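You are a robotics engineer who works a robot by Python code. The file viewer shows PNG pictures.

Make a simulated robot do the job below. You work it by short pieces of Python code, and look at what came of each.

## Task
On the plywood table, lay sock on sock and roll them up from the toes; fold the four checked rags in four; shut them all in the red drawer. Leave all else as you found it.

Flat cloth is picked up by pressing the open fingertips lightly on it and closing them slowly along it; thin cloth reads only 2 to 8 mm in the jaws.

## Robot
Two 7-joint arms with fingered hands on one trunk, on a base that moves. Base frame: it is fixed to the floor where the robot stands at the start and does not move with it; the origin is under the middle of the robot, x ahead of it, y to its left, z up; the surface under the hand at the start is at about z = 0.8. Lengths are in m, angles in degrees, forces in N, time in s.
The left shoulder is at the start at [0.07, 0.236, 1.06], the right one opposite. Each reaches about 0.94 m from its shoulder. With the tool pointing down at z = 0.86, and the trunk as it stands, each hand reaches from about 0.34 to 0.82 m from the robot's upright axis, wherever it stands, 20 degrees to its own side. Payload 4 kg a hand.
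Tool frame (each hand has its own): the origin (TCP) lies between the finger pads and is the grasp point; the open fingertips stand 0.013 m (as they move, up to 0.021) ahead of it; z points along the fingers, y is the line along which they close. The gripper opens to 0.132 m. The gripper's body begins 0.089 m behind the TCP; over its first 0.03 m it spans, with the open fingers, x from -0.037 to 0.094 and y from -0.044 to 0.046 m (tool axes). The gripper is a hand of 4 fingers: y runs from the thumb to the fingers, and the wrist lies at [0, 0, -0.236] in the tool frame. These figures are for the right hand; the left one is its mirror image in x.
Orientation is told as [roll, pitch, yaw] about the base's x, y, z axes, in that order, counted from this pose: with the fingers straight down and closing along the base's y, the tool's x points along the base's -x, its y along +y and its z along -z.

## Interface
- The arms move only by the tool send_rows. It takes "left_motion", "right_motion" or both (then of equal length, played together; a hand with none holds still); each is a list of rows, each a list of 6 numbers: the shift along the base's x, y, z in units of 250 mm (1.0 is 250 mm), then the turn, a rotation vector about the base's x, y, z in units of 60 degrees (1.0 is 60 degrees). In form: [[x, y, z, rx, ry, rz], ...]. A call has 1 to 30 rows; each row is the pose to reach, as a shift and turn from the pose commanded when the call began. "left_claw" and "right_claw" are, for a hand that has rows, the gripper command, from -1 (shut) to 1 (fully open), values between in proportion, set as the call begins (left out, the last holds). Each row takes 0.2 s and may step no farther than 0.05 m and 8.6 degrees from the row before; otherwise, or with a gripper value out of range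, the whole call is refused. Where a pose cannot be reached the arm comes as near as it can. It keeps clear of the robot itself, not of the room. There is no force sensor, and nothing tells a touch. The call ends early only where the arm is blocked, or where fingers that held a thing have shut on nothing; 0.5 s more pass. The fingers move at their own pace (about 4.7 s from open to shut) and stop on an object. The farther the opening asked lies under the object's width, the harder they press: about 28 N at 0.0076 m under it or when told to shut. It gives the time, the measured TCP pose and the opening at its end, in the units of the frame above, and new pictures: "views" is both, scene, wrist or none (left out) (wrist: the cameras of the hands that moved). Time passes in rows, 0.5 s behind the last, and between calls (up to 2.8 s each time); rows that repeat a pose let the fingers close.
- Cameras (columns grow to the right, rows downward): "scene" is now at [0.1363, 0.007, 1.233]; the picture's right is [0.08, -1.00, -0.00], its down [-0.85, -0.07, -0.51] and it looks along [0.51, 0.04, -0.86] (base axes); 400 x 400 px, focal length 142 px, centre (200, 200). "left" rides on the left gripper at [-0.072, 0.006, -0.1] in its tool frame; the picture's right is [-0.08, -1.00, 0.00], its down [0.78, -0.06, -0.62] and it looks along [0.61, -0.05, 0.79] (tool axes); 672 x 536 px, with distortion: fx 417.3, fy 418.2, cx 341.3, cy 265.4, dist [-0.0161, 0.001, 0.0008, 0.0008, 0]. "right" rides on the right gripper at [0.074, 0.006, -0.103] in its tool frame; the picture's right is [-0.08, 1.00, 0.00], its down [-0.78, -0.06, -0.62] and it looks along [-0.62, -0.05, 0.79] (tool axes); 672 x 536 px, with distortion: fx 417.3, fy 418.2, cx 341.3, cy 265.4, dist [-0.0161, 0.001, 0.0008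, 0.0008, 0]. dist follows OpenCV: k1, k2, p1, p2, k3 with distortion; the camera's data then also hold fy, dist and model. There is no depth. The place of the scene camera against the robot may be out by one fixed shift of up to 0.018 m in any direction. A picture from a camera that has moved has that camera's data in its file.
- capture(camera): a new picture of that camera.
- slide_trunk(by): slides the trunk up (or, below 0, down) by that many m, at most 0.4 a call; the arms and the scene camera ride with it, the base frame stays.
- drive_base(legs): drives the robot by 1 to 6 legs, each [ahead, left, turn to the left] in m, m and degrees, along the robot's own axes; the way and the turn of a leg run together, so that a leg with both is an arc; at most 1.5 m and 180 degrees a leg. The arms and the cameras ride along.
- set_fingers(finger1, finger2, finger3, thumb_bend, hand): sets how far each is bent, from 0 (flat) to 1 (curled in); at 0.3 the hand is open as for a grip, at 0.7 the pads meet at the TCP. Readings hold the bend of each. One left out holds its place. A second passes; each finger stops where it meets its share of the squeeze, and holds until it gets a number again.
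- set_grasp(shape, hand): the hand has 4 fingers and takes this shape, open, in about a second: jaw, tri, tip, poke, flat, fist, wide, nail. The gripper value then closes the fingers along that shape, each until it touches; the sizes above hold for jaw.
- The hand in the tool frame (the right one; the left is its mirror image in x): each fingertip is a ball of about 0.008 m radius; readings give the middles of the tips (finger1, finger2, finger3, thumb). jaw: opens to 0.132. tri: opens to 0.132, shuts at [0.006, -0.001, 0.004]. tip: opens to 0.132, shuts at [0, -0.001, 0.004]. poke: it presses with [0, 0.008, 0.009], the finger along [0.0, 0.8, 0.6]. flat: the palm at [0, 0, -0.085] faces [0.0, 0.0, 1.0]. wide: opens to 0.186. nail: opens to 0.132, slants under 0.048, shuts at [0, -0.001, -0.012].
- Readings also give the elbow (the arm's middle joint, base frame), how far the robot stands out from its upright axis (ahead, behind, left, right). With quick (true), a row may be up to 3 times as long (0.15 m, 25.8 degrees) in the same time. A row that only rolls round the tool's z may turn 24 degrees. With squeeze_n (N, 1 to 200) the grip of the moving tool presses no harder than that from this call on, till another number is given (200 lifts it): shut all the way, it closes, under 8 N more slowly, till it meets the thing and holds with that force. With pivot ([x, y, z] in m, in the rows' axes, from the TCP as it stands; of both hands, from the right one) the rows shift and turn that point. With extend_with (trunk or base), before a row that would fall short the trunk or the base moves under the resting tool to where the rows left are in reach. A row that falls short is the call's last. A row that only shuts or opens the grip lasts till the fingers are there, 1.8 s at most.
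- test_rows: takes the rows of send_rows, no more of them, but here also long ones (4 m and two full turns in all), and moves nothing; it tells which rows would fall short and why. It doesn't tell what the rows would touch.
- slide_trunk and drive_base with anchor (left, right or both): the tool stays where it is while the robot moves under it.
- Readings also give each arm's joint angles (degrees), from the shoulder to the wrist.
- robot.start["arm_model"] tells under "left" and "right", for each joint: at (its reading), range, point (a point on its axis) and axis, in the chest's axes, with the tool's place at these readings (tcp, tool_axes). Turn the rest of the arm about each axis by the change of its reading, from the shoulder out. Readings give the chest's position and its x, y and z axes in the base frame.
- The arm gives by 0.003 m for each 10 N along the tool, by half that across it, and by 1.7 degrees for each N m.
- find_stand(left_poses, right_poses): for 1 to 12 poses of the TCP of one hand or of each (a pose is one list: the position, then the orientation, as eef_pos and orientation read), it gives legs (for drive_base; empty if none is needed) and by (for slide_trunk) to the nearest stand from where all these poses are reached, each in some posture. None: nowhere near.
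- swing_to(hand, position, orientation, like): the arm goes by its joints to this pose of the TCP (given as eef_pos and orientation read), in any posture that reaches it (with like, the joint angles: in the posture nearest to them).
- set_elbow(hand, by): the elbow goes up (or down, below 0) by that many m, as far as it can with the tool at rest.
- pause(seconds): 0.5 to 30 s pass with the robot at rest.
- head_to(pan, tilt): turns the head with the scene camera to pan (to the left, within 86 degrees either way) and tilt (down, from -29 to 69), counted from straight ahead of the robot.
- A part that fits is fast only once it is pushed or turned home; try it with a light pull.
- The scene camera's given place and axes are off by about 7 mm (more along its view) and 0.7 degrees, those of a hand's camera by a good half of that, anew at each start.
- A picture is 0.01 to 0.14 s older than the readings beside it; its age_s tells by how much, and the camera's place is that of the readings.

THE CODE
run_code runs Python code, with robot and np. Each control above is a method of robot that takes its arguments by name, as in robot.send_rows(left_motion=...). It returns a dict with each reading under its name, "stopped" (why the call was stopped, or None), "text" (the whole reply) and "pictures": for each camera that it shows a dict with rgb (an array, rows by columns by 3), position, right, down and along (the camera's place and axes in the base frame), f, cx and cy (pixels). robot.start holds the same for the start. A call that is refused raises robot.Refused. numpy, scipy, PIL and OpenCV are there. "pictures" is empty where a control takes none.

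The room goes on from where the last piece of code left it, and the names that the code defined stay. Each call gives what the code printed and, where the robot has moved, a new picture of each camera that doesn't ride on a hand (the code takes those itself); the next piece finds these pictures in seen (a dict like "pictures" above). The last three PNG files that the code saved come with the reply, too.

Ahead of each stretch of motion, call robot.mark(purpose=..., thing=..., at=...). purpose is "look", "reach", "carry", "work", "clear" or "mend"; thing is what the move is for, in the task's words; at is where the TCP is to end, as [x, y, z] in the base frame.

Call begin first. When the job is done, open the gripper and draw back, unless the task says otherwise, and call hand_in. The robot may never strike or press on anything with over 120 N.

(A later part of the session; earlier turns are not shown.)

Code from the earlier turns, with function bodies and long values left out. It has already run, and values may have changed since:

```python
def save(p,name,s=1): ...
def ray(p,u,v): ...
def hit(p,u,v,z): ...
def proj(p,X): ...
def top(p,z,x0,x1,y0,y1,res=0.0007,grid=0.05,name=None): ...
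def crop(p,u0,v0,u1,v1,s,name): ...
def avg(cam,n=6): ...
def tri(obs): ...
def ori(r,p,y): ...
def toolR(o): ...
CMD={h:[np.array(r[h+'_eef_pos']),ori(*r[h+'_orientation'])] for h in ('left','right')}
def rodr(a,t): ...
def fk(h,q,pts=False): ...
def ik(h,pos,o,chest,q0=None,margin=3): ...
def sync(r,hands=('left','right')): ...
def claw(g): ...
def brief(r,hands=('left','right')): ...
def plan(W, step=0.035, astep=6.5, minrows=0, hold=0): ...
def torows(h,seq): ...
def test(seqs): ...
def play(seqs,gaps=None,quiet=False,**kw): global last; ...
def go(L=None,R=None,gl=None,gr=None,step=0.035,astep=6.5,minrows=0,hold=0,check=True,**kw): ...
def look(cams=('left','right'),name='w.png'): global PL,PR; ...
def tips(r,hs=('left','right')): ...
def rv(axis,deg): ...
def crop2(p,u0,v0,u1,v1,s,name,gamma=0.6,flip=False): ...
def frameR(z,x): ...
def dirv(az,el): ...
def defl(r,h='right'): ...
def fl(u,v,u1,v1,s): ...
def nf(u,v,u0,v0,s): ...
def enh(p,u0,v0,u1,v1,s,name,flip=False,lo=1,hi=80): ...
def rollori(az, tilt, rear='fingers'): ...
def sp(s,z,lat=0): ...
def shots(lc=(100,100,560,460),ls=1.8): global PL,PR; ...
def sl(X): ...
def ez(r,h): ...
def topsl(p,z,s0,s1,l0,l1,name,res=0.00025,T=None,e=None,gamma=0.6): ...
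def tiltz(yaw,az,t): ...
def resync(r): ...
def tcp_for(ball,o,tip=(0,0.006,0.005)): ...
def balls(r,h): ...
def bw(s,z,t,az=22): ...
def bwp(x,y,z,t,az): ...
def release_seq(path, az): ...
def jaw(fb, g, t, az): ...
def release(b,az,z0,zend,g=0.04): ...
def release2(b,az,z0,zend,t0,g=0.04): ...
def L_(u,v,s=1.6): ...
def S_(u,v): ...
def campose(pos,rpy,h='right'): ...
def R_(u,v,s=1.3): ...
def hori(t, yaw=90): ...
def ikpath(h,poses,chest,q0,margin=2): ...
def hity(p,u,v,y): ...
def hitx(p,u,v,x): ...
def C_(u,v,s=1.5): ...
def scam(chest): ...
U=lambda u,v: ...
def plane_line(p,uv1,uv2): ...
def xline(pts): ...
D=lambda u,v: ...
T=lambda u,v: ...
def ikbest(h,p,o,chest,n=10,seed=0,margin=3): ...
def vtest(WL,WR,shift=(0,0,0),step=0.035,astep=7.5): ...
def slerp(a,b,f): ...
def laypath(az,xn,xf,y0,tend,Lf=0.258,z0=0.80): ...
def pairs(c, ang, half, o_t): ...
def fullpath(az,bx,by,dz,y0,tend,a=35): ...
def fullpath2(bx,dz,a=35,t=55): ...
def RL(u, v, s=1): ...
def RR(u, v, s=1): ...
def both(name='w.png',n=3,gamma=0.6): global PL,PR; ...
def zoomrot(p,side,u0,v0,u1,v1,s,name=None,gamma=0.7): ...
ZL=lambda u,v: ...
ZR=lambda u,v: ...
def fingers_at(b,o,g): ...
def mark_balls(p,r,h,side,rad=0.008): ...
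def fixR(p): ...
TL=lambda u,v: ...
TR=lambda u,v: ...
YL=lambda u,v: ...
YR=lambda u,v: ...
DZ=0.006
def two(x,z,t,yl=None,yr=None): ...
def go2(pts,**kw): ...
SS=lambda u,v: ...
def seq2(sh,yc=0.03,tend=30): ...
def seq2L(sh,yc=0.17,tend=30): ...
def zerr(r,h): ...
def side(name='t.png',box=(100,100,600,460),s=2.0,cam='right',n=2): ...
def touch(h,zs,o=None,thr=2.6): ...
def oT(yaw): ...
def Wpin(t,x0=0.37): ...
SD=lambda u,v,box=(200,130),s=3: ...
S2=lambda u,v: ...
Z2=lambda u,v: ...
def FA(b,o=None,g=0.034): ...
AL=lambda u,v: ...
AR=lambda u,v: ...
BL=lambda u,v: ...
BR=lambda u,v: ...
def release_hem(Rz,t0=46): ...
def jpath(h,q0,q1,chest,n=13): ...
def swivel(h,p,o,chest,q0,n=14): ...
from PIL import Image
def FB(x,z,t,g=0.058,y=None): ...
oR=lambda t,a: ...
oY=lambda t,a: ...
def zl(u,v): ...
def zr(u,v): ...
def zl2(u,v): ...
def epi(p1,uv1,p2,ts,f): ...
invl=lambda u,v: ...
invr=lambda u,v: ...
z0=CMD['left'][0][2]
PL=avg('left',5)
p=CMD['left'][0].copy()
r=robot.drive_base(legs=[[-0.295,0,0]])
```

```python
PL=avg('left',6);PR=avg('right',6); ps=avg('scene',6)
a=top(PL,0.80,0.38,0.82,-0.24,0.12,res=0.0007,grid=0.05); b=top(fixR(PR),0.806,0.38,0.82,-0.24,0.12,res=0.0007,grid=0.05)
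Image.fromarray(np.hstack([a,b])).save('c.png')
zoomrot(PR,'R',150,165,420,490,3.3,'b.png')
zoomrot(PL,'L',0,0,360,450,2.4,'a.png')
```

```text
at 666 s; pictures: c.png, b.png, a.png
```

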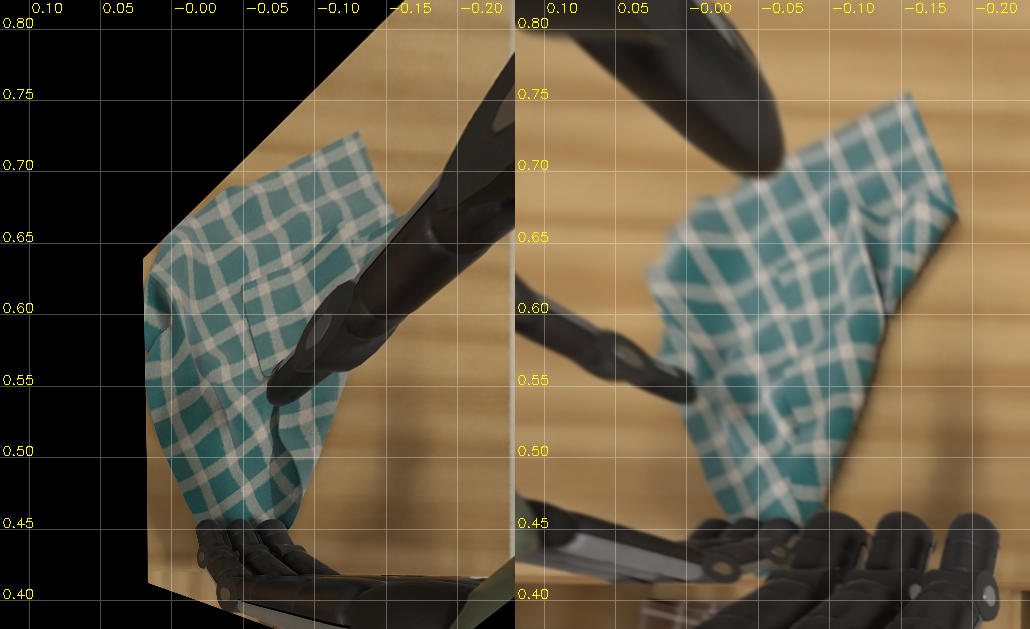

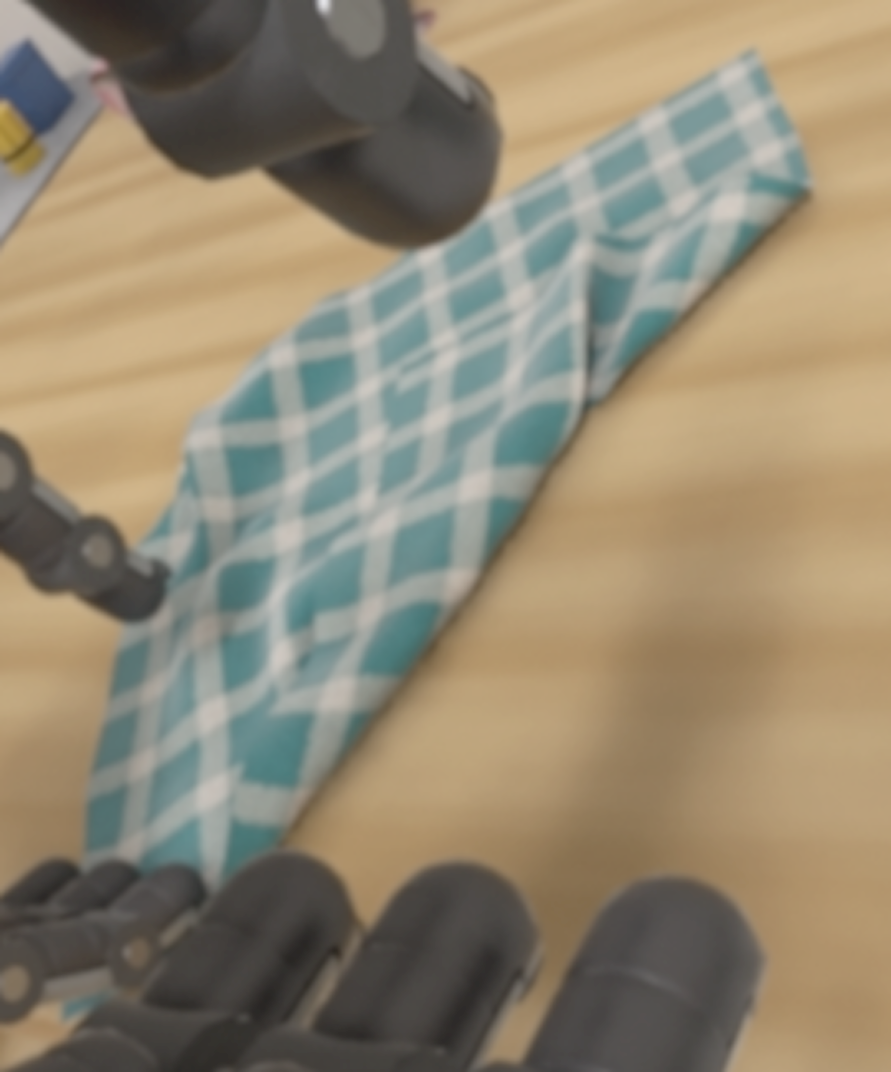

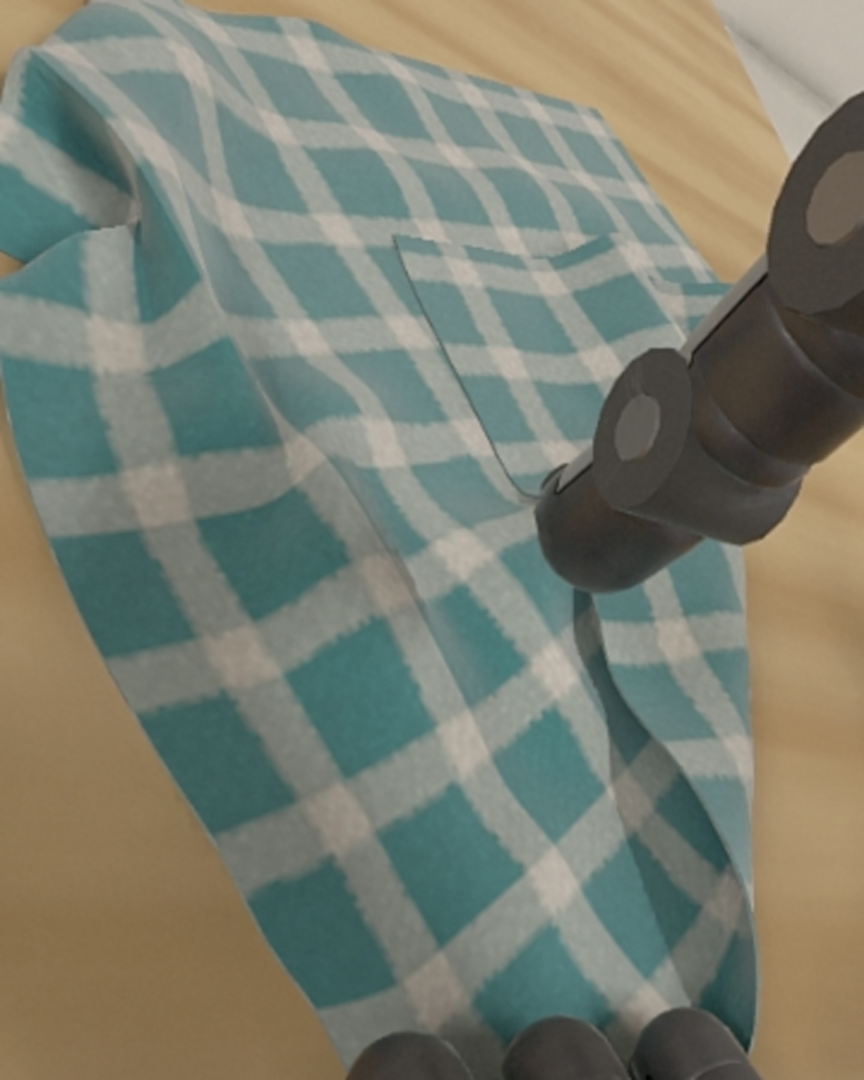

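```python
p=CMD['left'][0].copy()
r=go(L=[([p[0]-0.026,p[1],p[2]],None)],step=0.009)
yc=-0.043
robot.mark(purpose='reach',thing='teal checked rag',at=[0.41,yc,0.8])
r=go(L=[fingers_at([0.419,yc,0.825],hori(29),0.06),fingers_at([0.385,yc,0.832],hori(36),0.05),fingers_at([0.362,yc,0.805],hori(44),0.045),fingers_at([0.365,yc,0.775],hori(50),0.04)],gl=0.04,step=[0.012,0.02,0.02,0.018])
print(balls(r,'left')); both()
a=top(PL,0.797,0.34,0.56,-0.16,0.06,res=0.0004,grid=0.02); b=top(fixR(PR),0.803,0.34,0.56,-0.16,0.06,res=0.0004,grid=0.02)
Image.fromarray(np.hstack([a,b])).save('c.png')
```

```text
left [ 0.4497 -0.0423  0.8284] [-27.8, 0.0, 89.4] err [-1.4  0.3  1.3] gap 0.06 q [99.5, 18.5, -111.3, 92.6, -63.6, -18.8, -16.5]
left [ 0.3777 -0.0436  0.8009] [-50.3, 0.1, 89.7] err [-1.5 -0.6  1.2] gap 0.0394 q [94.7, 14.3, -120.7, 113.7, -70.7, -57.0, 12.8]
[[ 0.3637 -0.0206  0.7758]
 [ 0.3631 -0.0438  0.7765]
 [ 0.3638 -0.0658  0.7753]
 [ 0.4002 -0.0431  0.822 ]]
at 670 s; pictures: scene, w.png, c.png
```

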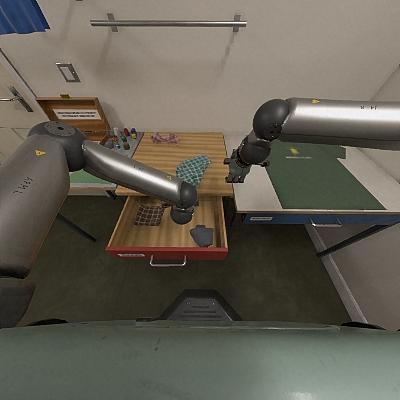

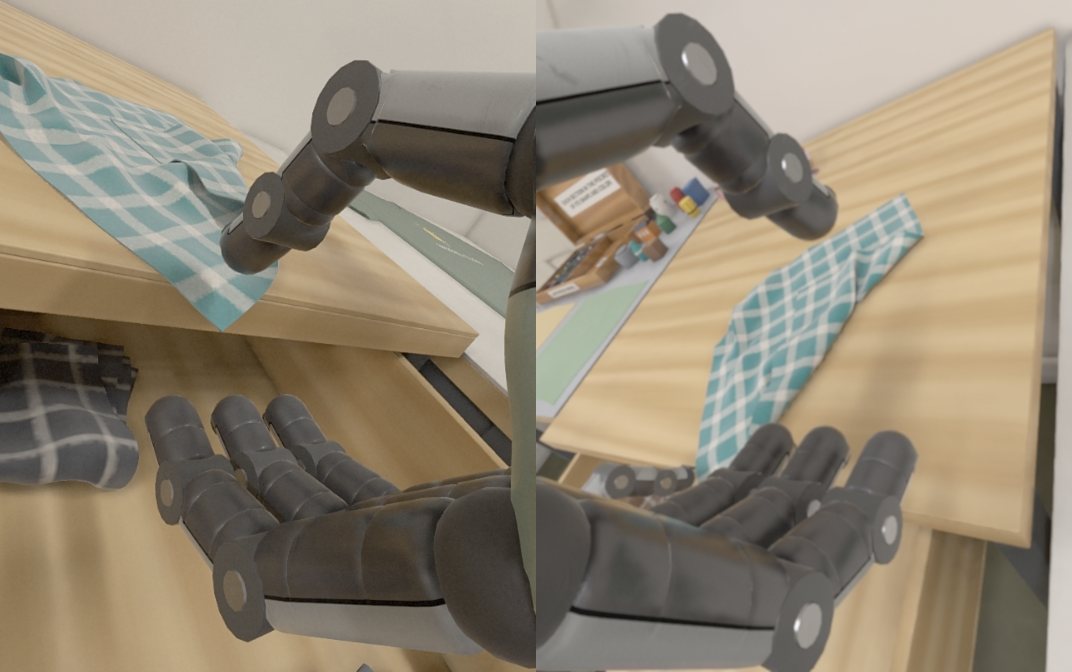

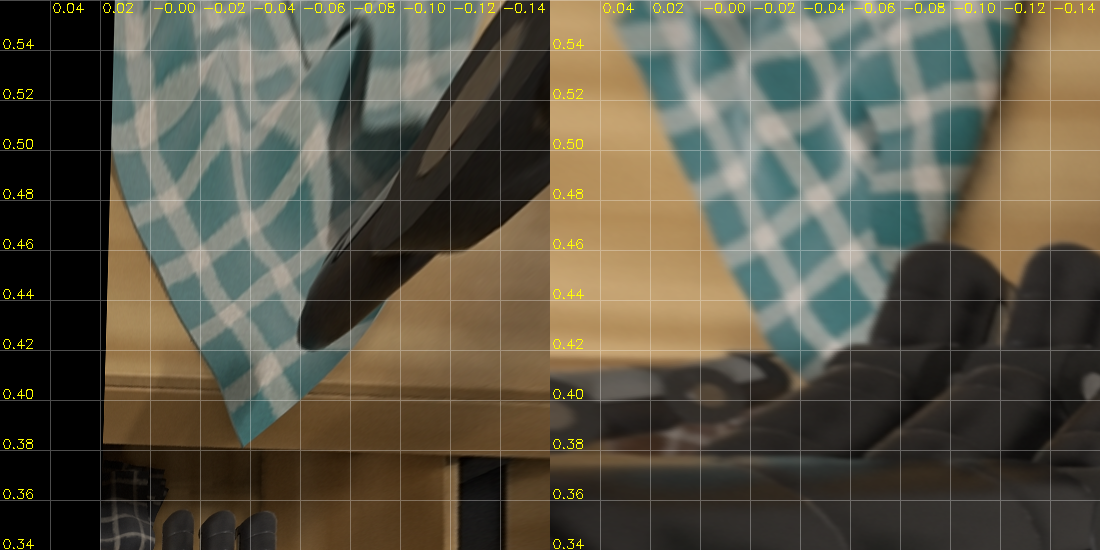

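```python
yc=-0.046
r=go(L=[fingers_at([0.385,yc,0.771],hori(50),0.04),fingers_at([0.401,yc,0.773],hori(50),0.04)],step=0.012)
gs=[0.037,0.032,0.026,0.021,0.015,0.010,0.005,0.001,0.0,0.0]
zs=[0.776,0.780,0.784,0.787,0.790,0.793,0.795,0.796,0.796,0.796]
seq={'left':[fingers_at([0.403,yc,z],hori(50),g) for z,g in zip(zs,gs)]}
r=play(seq,{'left':0.0},squeeze_n=8)
print(balls(r,'left'),r['left_bend'])
both()
```

```text
left [ 0.4139 -0.0465  0.7989] [-50.3, 0.0, 89.8] err [-1.3 -0.5  1.2] gap 0.0394 q [95.6, 15.5, -121.7, 108.0, -60.4, -54.2, 1.2]
left [ 0.4032 -0.0465  0.8065] [-50.3, 0.1, 89.8] err [-1.1 -0.5  1.2] gap 0.0 q [96.4, 15.0, -121.3, 110.3, -64.2, -54.3, 5.6]
[[ 0.4059 -0.0235  0.8017]
 [ 0.4044 -0.046   0.7976]
 [ 0.4061 -0.0693  0.8023]
 [ 0.4136 -0.0468  0.8115]] [0.72, 0.7, 0.73, 0.7]
at 674 s; pictures: scene, w.png
```

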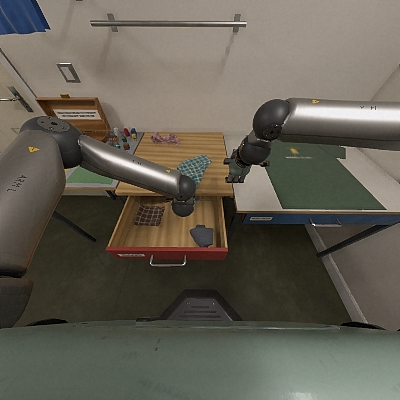

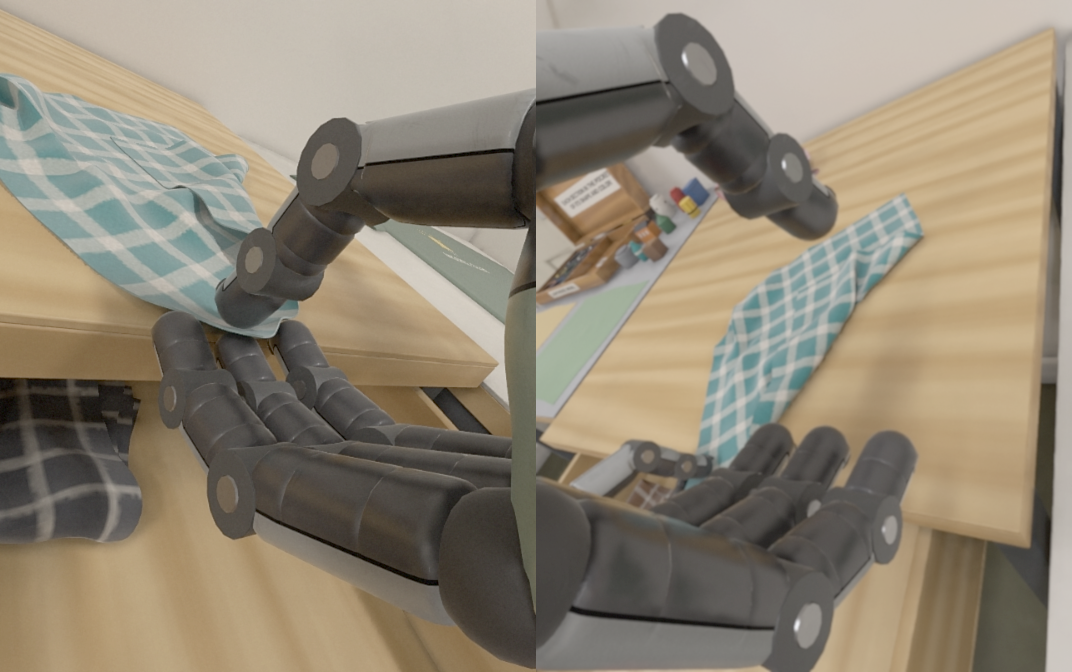

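```python
oSt=lambda t,a=0: rv([0,0,1],a)*ori(0,-t,90)
WL=[([0.42,-0.04,0.87],hori(52)),([0.46,-0.02,1.02],hori(58)),([0.46,0.0,1.17],hori(62))]
WR=[([0.425,-0.243,0.95],slerp(hori(38),oSt(55),0.2)),([0.44,-0.235,0.955],slerp(hori(38),oSt(55),0.6)),([0.46,-0.20,0.96],oSt(55))]
print(vtest(WL,WR))
robot.mark(purpose='work',thing='teal checked rag',at=[0.46,0.0,1.17])
r=go(L=WL,R=WR,gr=0.09,step=[0.018,0.028,0.028],astep=7)
side(box=(100,0,600,536),s=1.6); both()
ps=avg('scene',5); Image.fromarray(ps['rgb'][60:260,100:300]).resize((900,900),Image.LANCZOS).save('s.png')
```

```text
(11, 'every row is in reach')
left [4.5900e-01 1.0000e-04 1.1716e+00] [-62.1, 0.1, 89.9] err [-1.   0.1  1.6] gap 0.0 q [135.4, 28.3, -109.4, 114.2, -71.3, -24.7, -5.0]
right [ 0.4588 -0.2     0.9606] [-0.1, -55.0, 89.9] err [-1.2  0.   0.6] gap 0.0874 q [90.6, 37.7, -90.1, 68.8, -54.4, 45.2, -44.4]
at 680 s; pictures: scene, t.png, w.png, s.png
```

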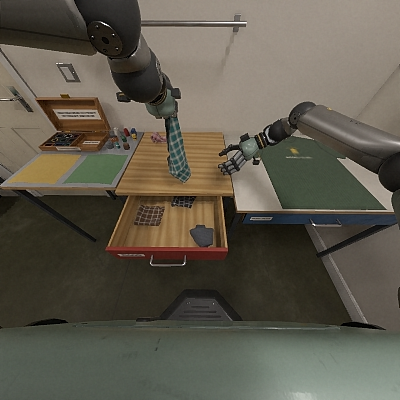

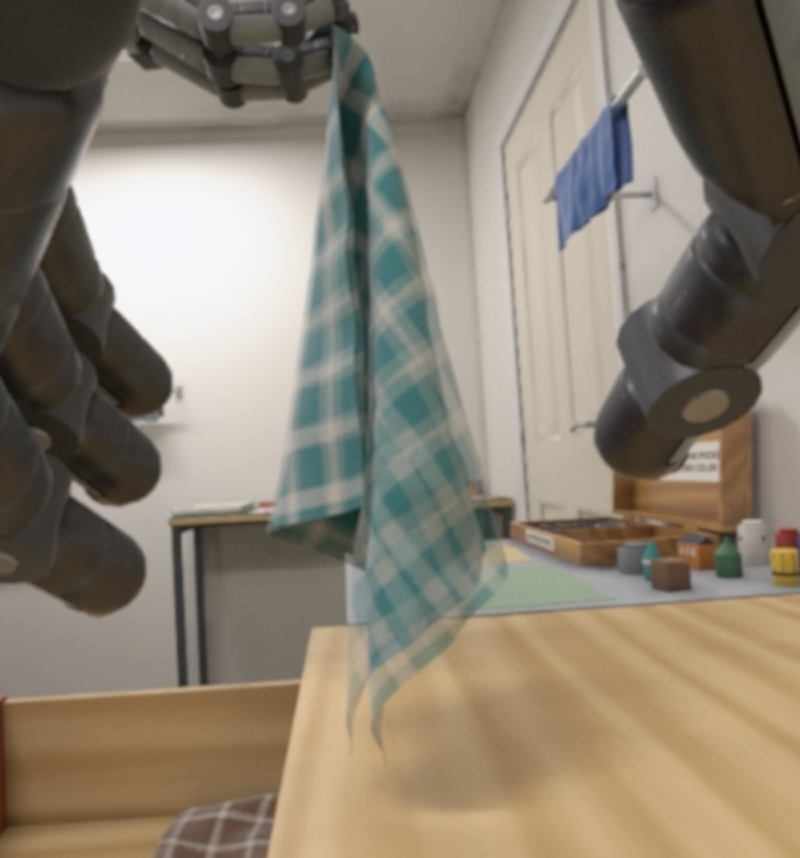

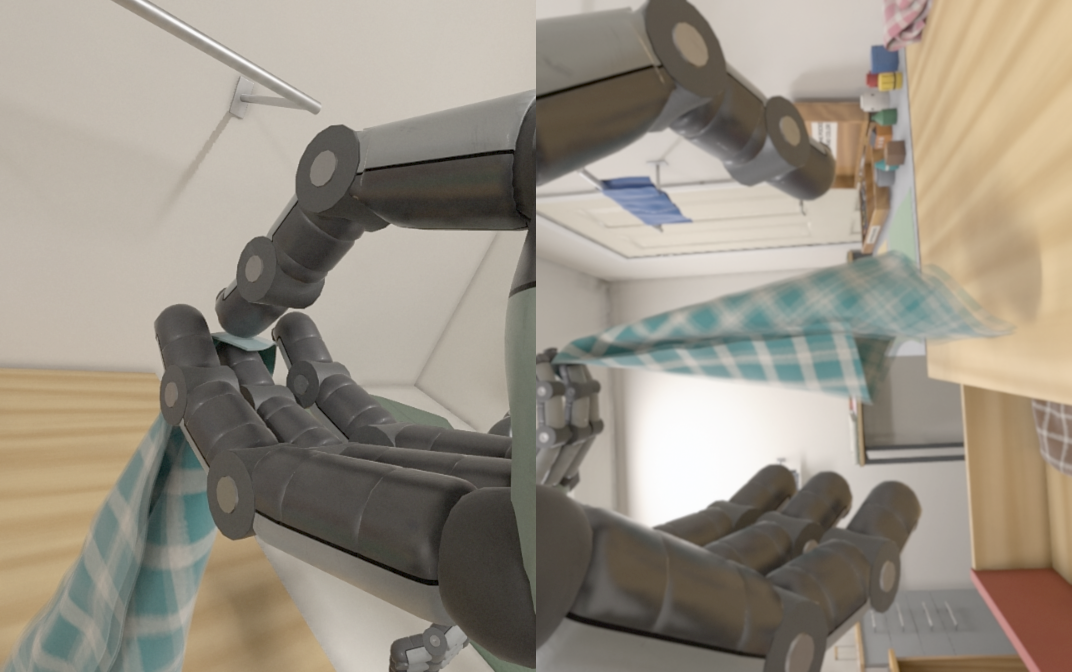

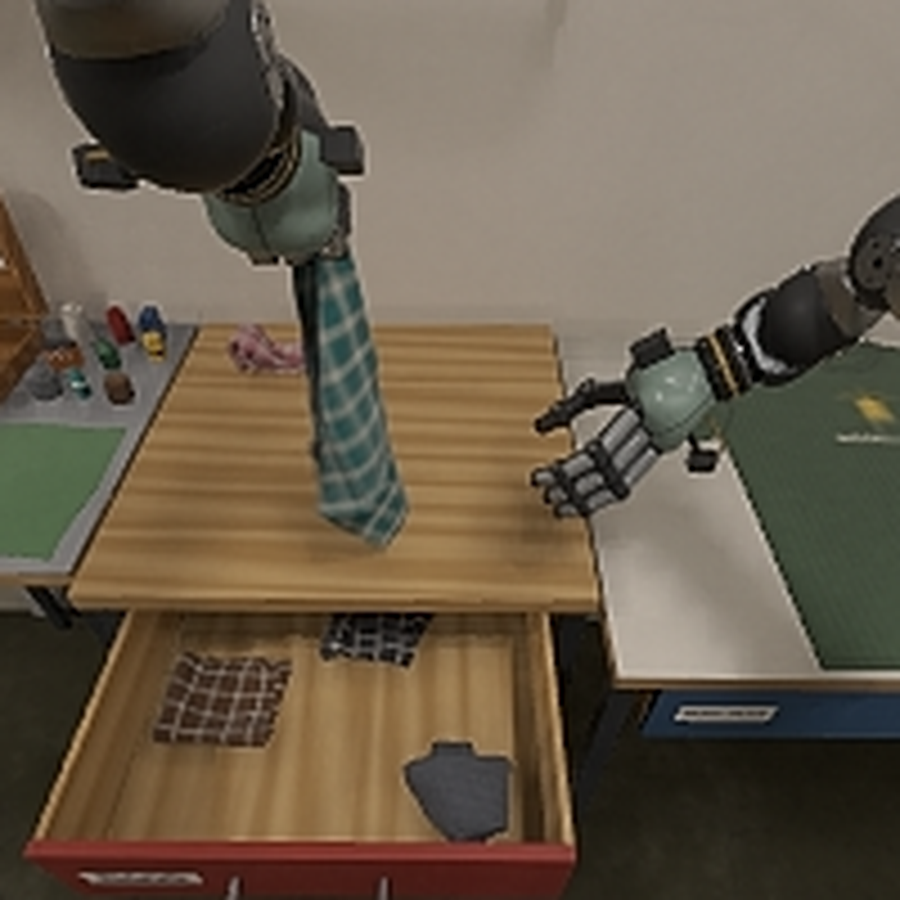

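```python
pS=side(box=(200,0,480,500),s=2.2,n=3); both(n=2)
ps=avg('scene',5); Image.fromarray(ps['rgb'][105:195,145:225]).resize((800,900),Image.LANCZOS).save('s.png')
```

```text
at 686 s; pictures: t.png, w.png, s.png
```

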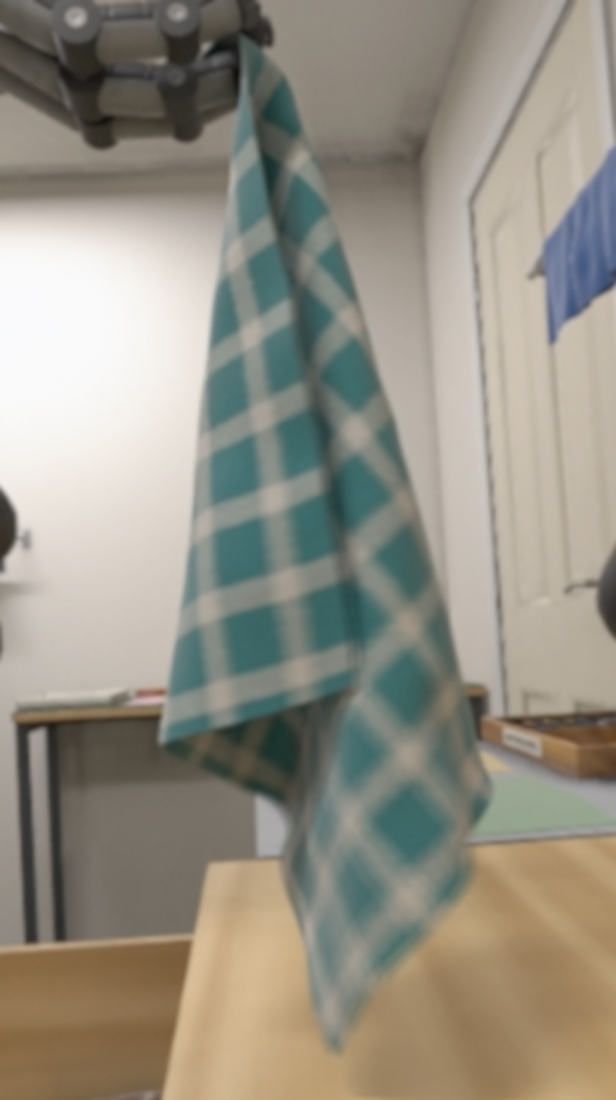

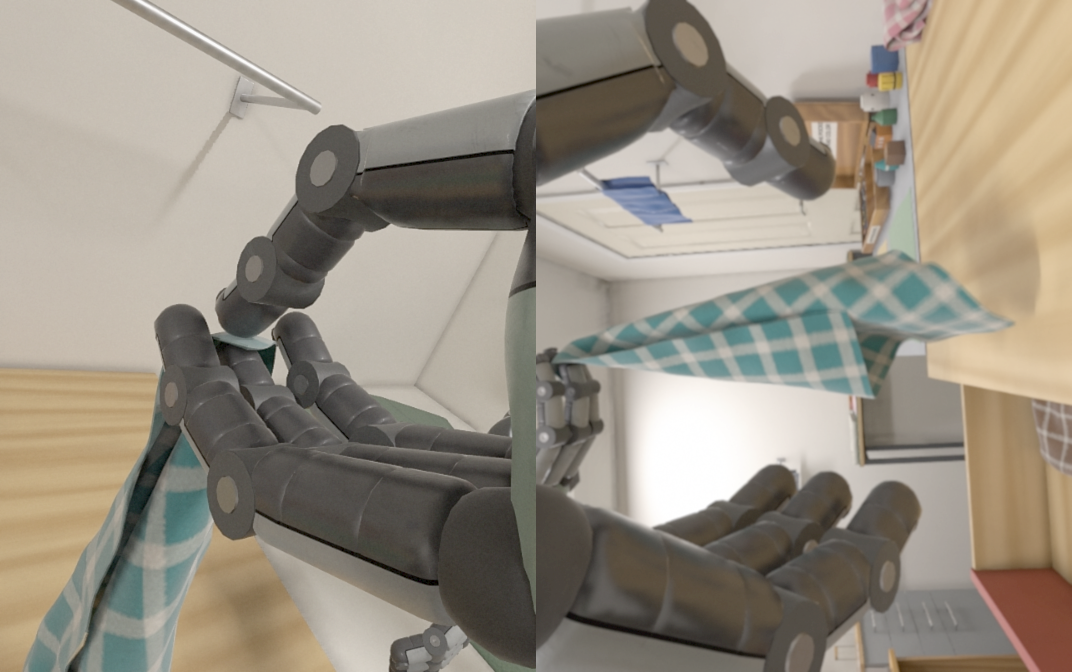

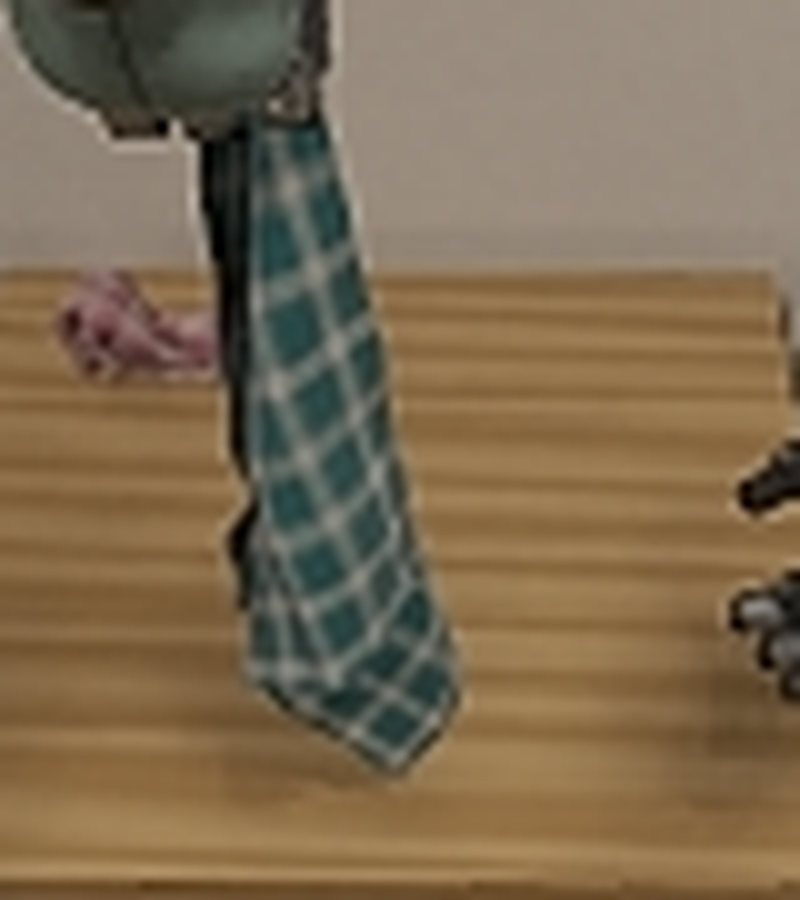

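```python
WL=[([0.462,0.005,1.17],oY(62,-20)),([0.47,0.015,1.17],oY(62,-70)),([0.472,0.017,1.17],oY(62,-90))]
print(vtest(WL,None))
robot.mark(purpose='work',thing='teal checked rag',at=[0.472,0.017,1.17])
r=go(L=WL,astep=5.5)
```

```text
(12, 'every row is in reach')
left [0.4704 0.0173 1.1709] [-62.4, 0.2, -0.2] err [-1.6  0.3  0.9] gap 0.0 q [118.7, 41.0, -114.2, 68.6, -25.3, 68.1, -101.7]
at 693 s; pictures: scene
```

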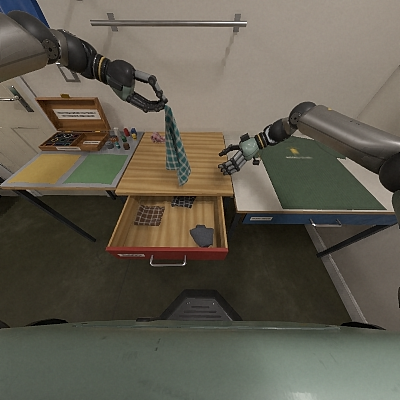

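```python
pS=side(box=(200,0,480,500),s=2.2,n=3); both(n=2)
ps=avg('scene',5); Image.fromarray(ps['rgb'][105:195,145:225]).resize((800,900),Image.LANCZOS).save('s.png')
```

```text
at 696 s; pictures: t.png, w.png, s.png
```

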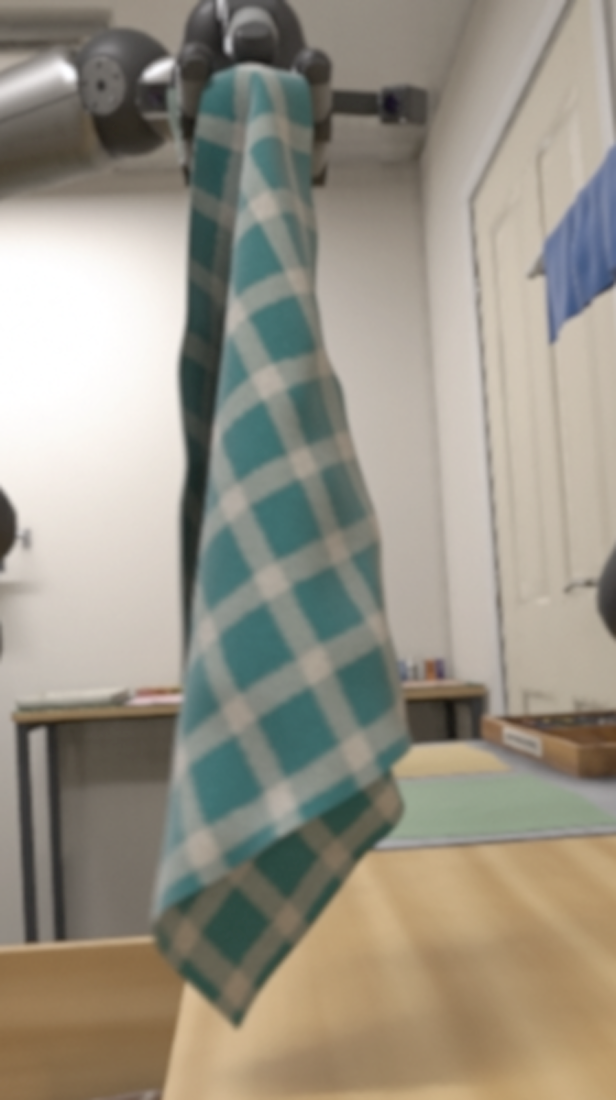

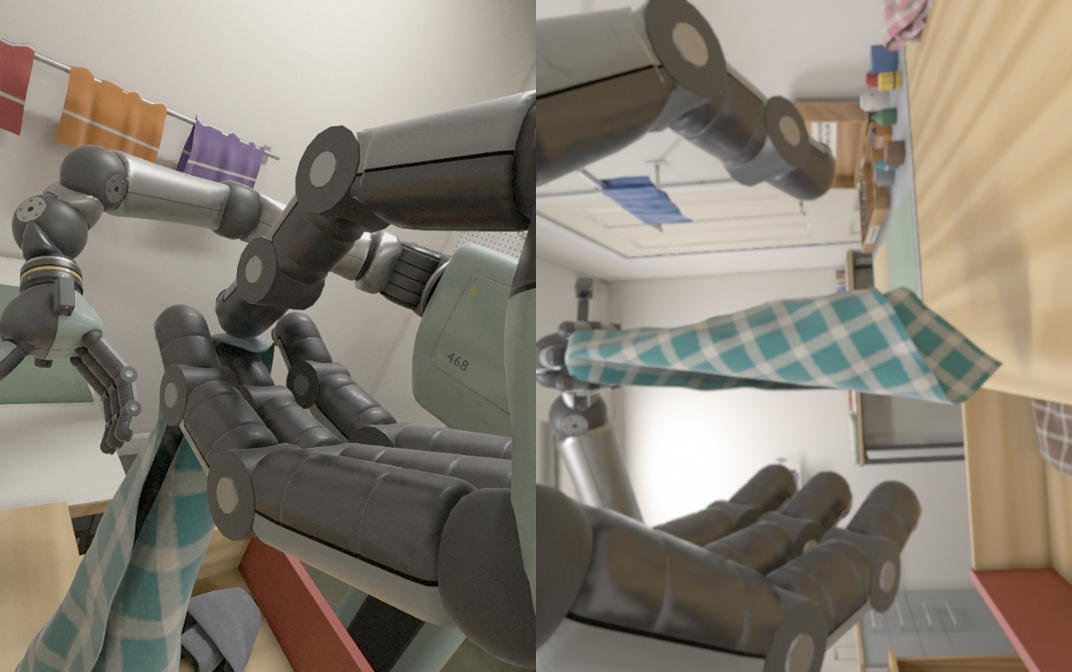

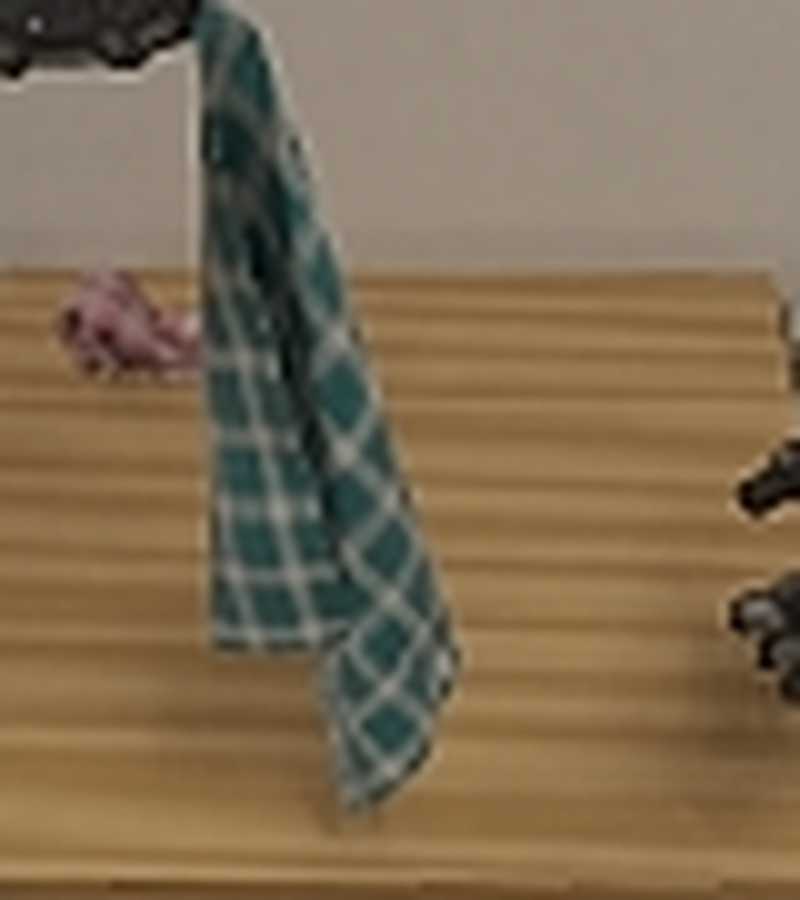

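```python
pr=fixR(pS); Rz=rv([0,0,1],-90); T1=np.array([0.459,0.0001,1.1716+DZ]); T2=np.array([0.4704,0.0173,1.1709+DZ])
pv=dict(pr); pv['position']=Rz.apply(np.array(pr['position'])-T1)+T2
for k in ('right','down','along'): pv[k]=Rz.apply(np.array(pr[k]))
box=(200,0,480,500)
e1=[(256,135),(274,225),(293,303),(309,388),(326,475),(343,563),(357,652),(357,688)]
e2y=[120,200,290,370,450,530,620,690]; e2x=[197,190,186,180,185,182,184,186]
def onsil(uv1,xs,ys):
    d=ray(pv,*SD(*uv1,box,2.2)); d=d/np.linalg.norm(d); best=None
    for t in np.arange(0.2,0.45,0.0005):
        X=np.array(pv['position'])+t*d; u,v=proj(pr,X); cu=((671-u)-box[0])*2.2; cv=((535-v)-box[1])*2.2
        e=abs(cu-np.interp(cv,ys,xs))
        if best is None or e<best[0]: best=(e,X.round(4),round(cv))
    return best[1:]
print(SD(10,20,box,2.2))
for a in e1: print(a,onsil(a,e2x,e2y))
print('B by scene',tri([(pv,*SD(357,688,box,2.2)),(ps,145+35.2-0.45,105+63.2-0.45)]))
print('fold by scene',tri([(pv,*SD(163,742,box,2.2)),(ps,145+21.2-0.45,105+64.8-0.45)]))
for y_ in (0.01,-0.005):
  for a in [(238,250),(226,360),(215,450),(203,560),(187,680)]: print('ridge',y_,hity(pr,*SD(*a,box,2.2),y_).round(4))
```

```text
(466.72727272727275, 526.1818181818181)
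(256, 135) (array([0.4406, 0.0117, 1.1223]), 199)
(274, 225) (array([0.4379, 0.0078, 1.09  ]), 279)
(293, 303) (array([0.4344, 0.0034, 1.0624]), 349)
(309, 388) (array([4.3380e-01, 1.0000e-04, 1.0342e+00]), 423)
(326, 475) (array([ 0.4323, -0.0034,  1.0056]), 501)
(343, 563) (array([ 0.431 , -0.0069,  0.9772]), 581)
(357, 652) (array([ 0.4306, -0.0094,  0.9491]), 663)
(357, 688) (array([ 0.4298, -0.0086,  0.9379]), 695)
B by scene (array([ 0.4425, -0.0154,  0.9352]), [array([-7.5, -2.3]), array([-1.2, -0.4])])
fold by scene (array([0.4464, 0.0489, 0.9223]), [array([-7. , -1.4]), array([-1.2, -0.2])])
ridge 0.01 [0.4572 0.01   1.1013]
ridge 0.01 [0.4503 0.01   1.0598]
ridge 0.01 [0.4443 0.01   1.0263]
ridge 0.01 [0.4376 0.01   0.986 ]
ridge 0.01 [0.4293 0.01   0.9427]
ridge -0.005 [ 0.4568 -0.005   1.0948]
ridge -0.005 [ 0.4502 -0.005   1.0551]
ridge -0.005 [ 0.4445 -0.005   1.0231]
ridge -0.005 [ 0.4381 -0.005   0.9846]
ridge -0.005 [ 0.4302 -0.005   0.9432]
at 696 s; pictures: none, as the robot has not moved
```

```python
def thumb_at(b,o,g): return (tcp_for(b,o,(0,-0.010-g/2,0.004)),o)
oE=oSt(60,-18); gE=0.07
pre=thumb_at([0.443,-0.022,1.068],oE,gE)
print(pre[0],toolR(oE).round(2))
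W=[pre,thumb_at([0.442,0.016,1.052],oE,gE),thumb_at([0.438,0.012,0.956],oE,gE)]
print(vtest(None,W))
robot.mark(purpose='reach',thing='teal checked rag',at=[0.428,0.012,0.956])
r=go(R=[(pre[0]+[0,-0.05,-0.005],oE),pre],gr=gE,step=[0.03,0.016])
print(balls(r,'right'))
pS=side(box=(200,60,560,460),s=2.5,n=2); both(n=2)
ps=avg('scene',5); Image.fromarray(ps['rgb'][95:195,145:235]).resize((810,900),Image.LANCZOS).save('s.png')
```

```text
[ 0.39913199 -0.01138879  1.07      ] [[-0.15 -0.95  0.27]
 [-0.48  0.31  0.82]
 [-0.87  0.   -0.5 ]]
(11, 'every row is in reach')
right [ 0.3977 -0.0106  1.0709] [0.0, -59.8, 71.9] err [-1.4  0.8  0.9] gap 0.0698 q [88.1, 32.8, -73.1, 101.3, -45.9, 4.8, -1.3]
[[ 0.3555 -0.0041  1.0485]
 [ 0.3576  0.0067  1.0684]
 [ 0.3621  0.0171  1.088 ]
 [ 0.4416 -0.0215  1.0685]]
at 700 s; pictures: scene, t.png, w.png, s.png
```

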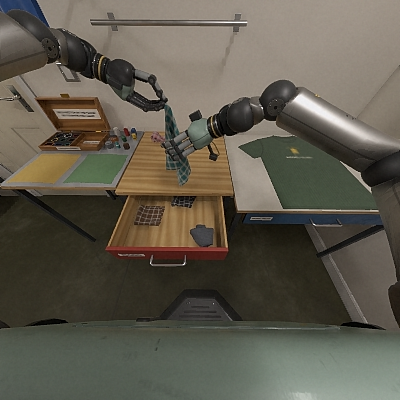

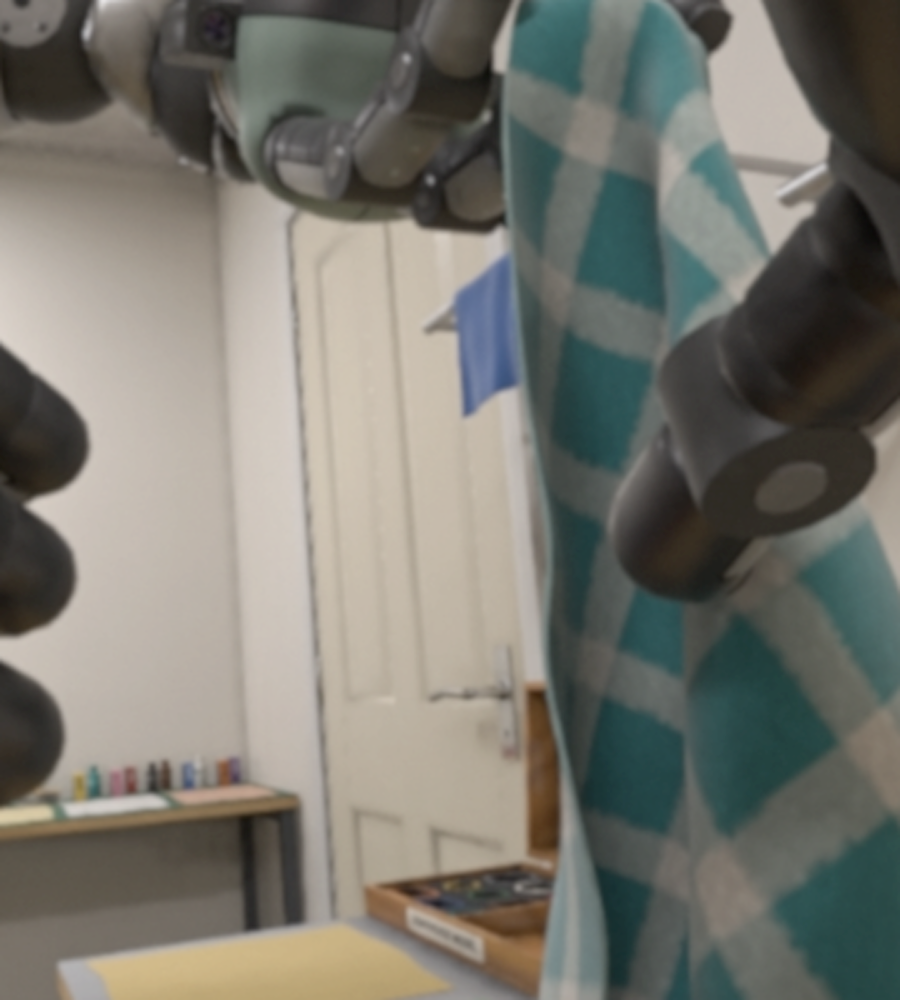

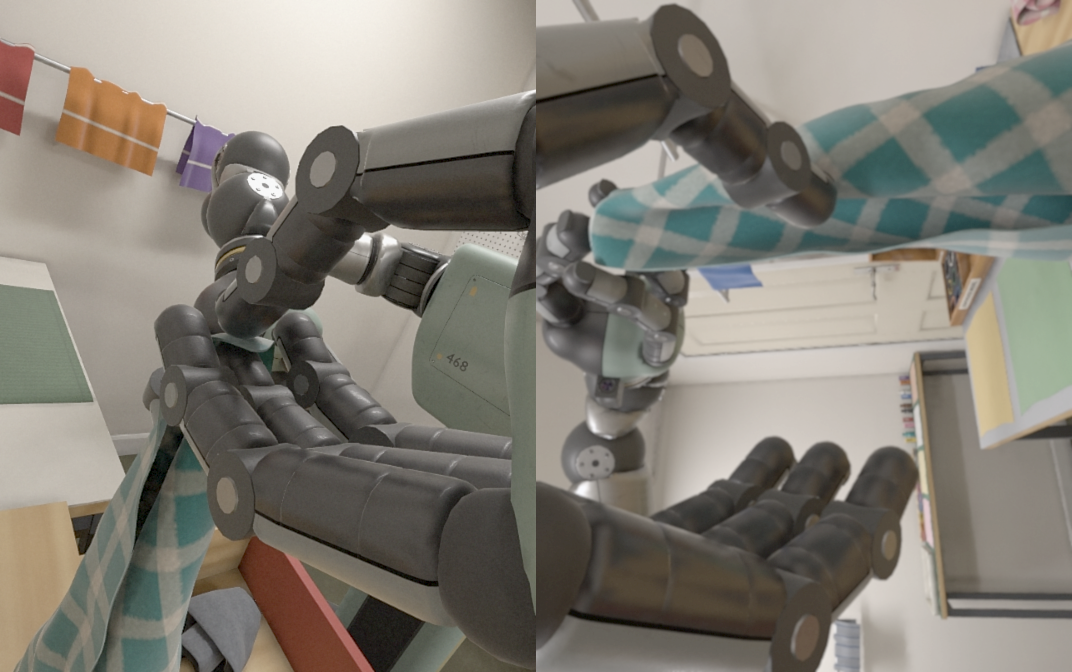

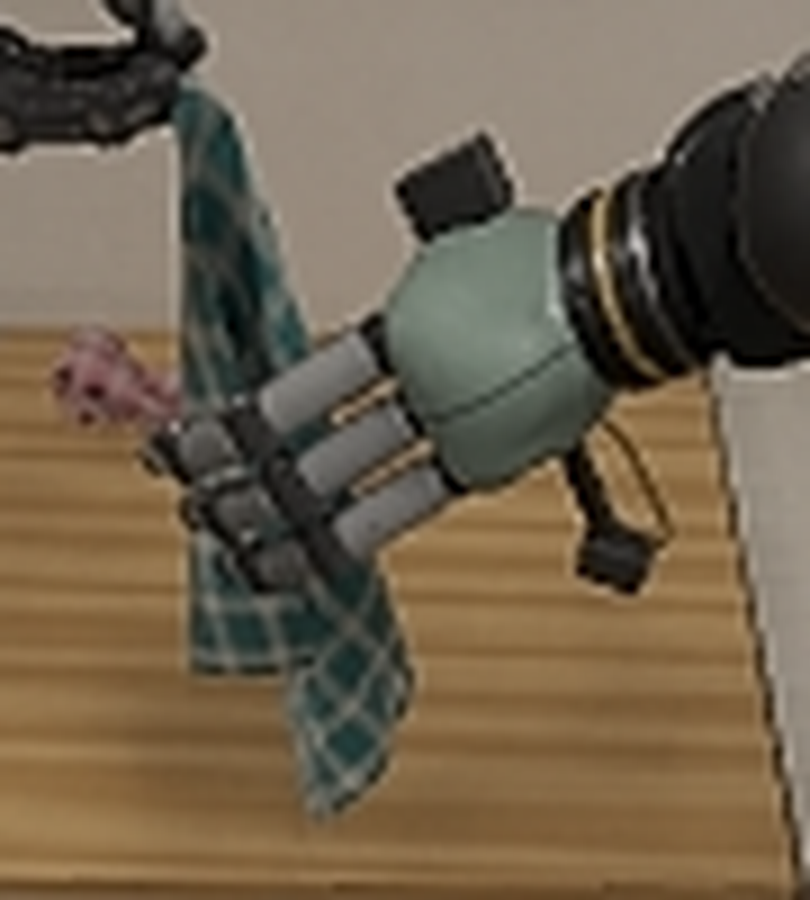

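```python
p3=fixR(pS); box3=(200,60,560,460)
def crop(p,X,box,s):
    u,v=proj(p,np.array(X)); return np.round([((671-u)-box[0])*s,((535-v)-box[1])*s])
for X in [(0.4406,0.0117,1.1223),(0.4379,0.0078,1.09),(0.4344,0.0034,1.0624),(0.4338,0,1.0342),(0.4323,-0.0034,1.0056),(0.4416,-0.0215,1.0685)]:
    print(X,crop(p3,X,box3,2.5))
for a,b in [((256,135),(508,85)),((274,225),(516,268)),((293,303),(545,470)),((309,388),(549,650)),((326,475),(575,815))]:
    print(tri([(pv,*SD(*a,box,2.2)),(p3,*SD(*b,box3,2.5))]))
for a,b in [((197,128),(508,85)),((190,205),(516,268)),((186,285),(545,470)),((180,358),(549,650)),((185,440),(575,815))]:
    print(tri([(pr,*SD(*a,box,2.2)),(p3,*SD(*b,box3,2.5))]))
```

```text
(0.4406, 0.0117, 1.1223) [513. 231.]
(0.4379, 0.0078, 1.09) [530. 418.]
(0.4344, 0.0034, 1.0624) [543. 594.]
(0.4338, 0, 1.0342) [572. 794.]
(0.4323, -0.0034, 1.0056) [ 597. 1017.]
(0.4416, -0.0215, 1.0685) [692. 527.]
(array([0.4438, 0.0087, 1.1359]), [array([-2.8, 15.4]), array([ -9.8, -25.1])])
(array([0.4404, 0.0059, 1.1032]), [array([-1.2, 16. ]), array([-10.9, -26.3])])
(array([0.4396, 0.0031, 1.0732]), [array([ 0.9, 12. ]), array([ -9.1, -20.4])])
(array([0.4364, 0.0012, 1.045 ]), [array([ 2.8, 13.8]), array([-10.8, -25.8])])
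(array([ 4.3740e-01, -8.0000e-04,  1.0189e+00]), [array([ 5.5, 17. ]), array([-13.3, -36.1])])
(array([0.4445, 0.0149, 1.1512]), [array([-0.1, -0.7]), array([-0.1,  1.3])])
(array([0.4401, 0.0104, 1.1175]), [array([ 0. , -2.3]), array([-0.9,  4.5])])
(array([0.4368, 0.0018, 1.083 ]), [array([ 0.6, -3.1]), array([-2.1,  6.2])])
(array([ 4.3310e-01, -5.0000e-04,  1.0561e+00]), [array([ 0.9, -2.4]), array([-2.3,  5.1])])
(array([0.4345, 0.002 , 1.03  ]), [array([-0.7,  1.5]), array([ 1.5, -3.4])])
at 700 s; pictures: none, as the robot has not moved
```

```python
r=go(R=[thumb_at([0.4445,0.0,1.058],oE,gE),thumb_at([0.444,0.017,1.042],oE,gE),thumb_at([0.443,0.018,1.01],oE,gE)],step=0.011)
print(balls(r,'right'))
pS=side(box=(200,100,560,500),s=2.5,n=1); both(n=1)
```

```text
right [0.3983 0.0288 1.0135] [0.0, -59.9, 72.0] err [-0.8  0.2  1.5] gap 0.0698 q [82.7, 27.9, -76.3, 99.1, -41.2, -0.7, -5.4]
[[0.3561 0.0353 0.9911]
 [0.3582 0.0461 1.0111]
 [0.3626 0.0564 1.0307]
 [0.4422 0.018  1.0111]]
at 703 s; pictures: scene, t.png, w.png
```

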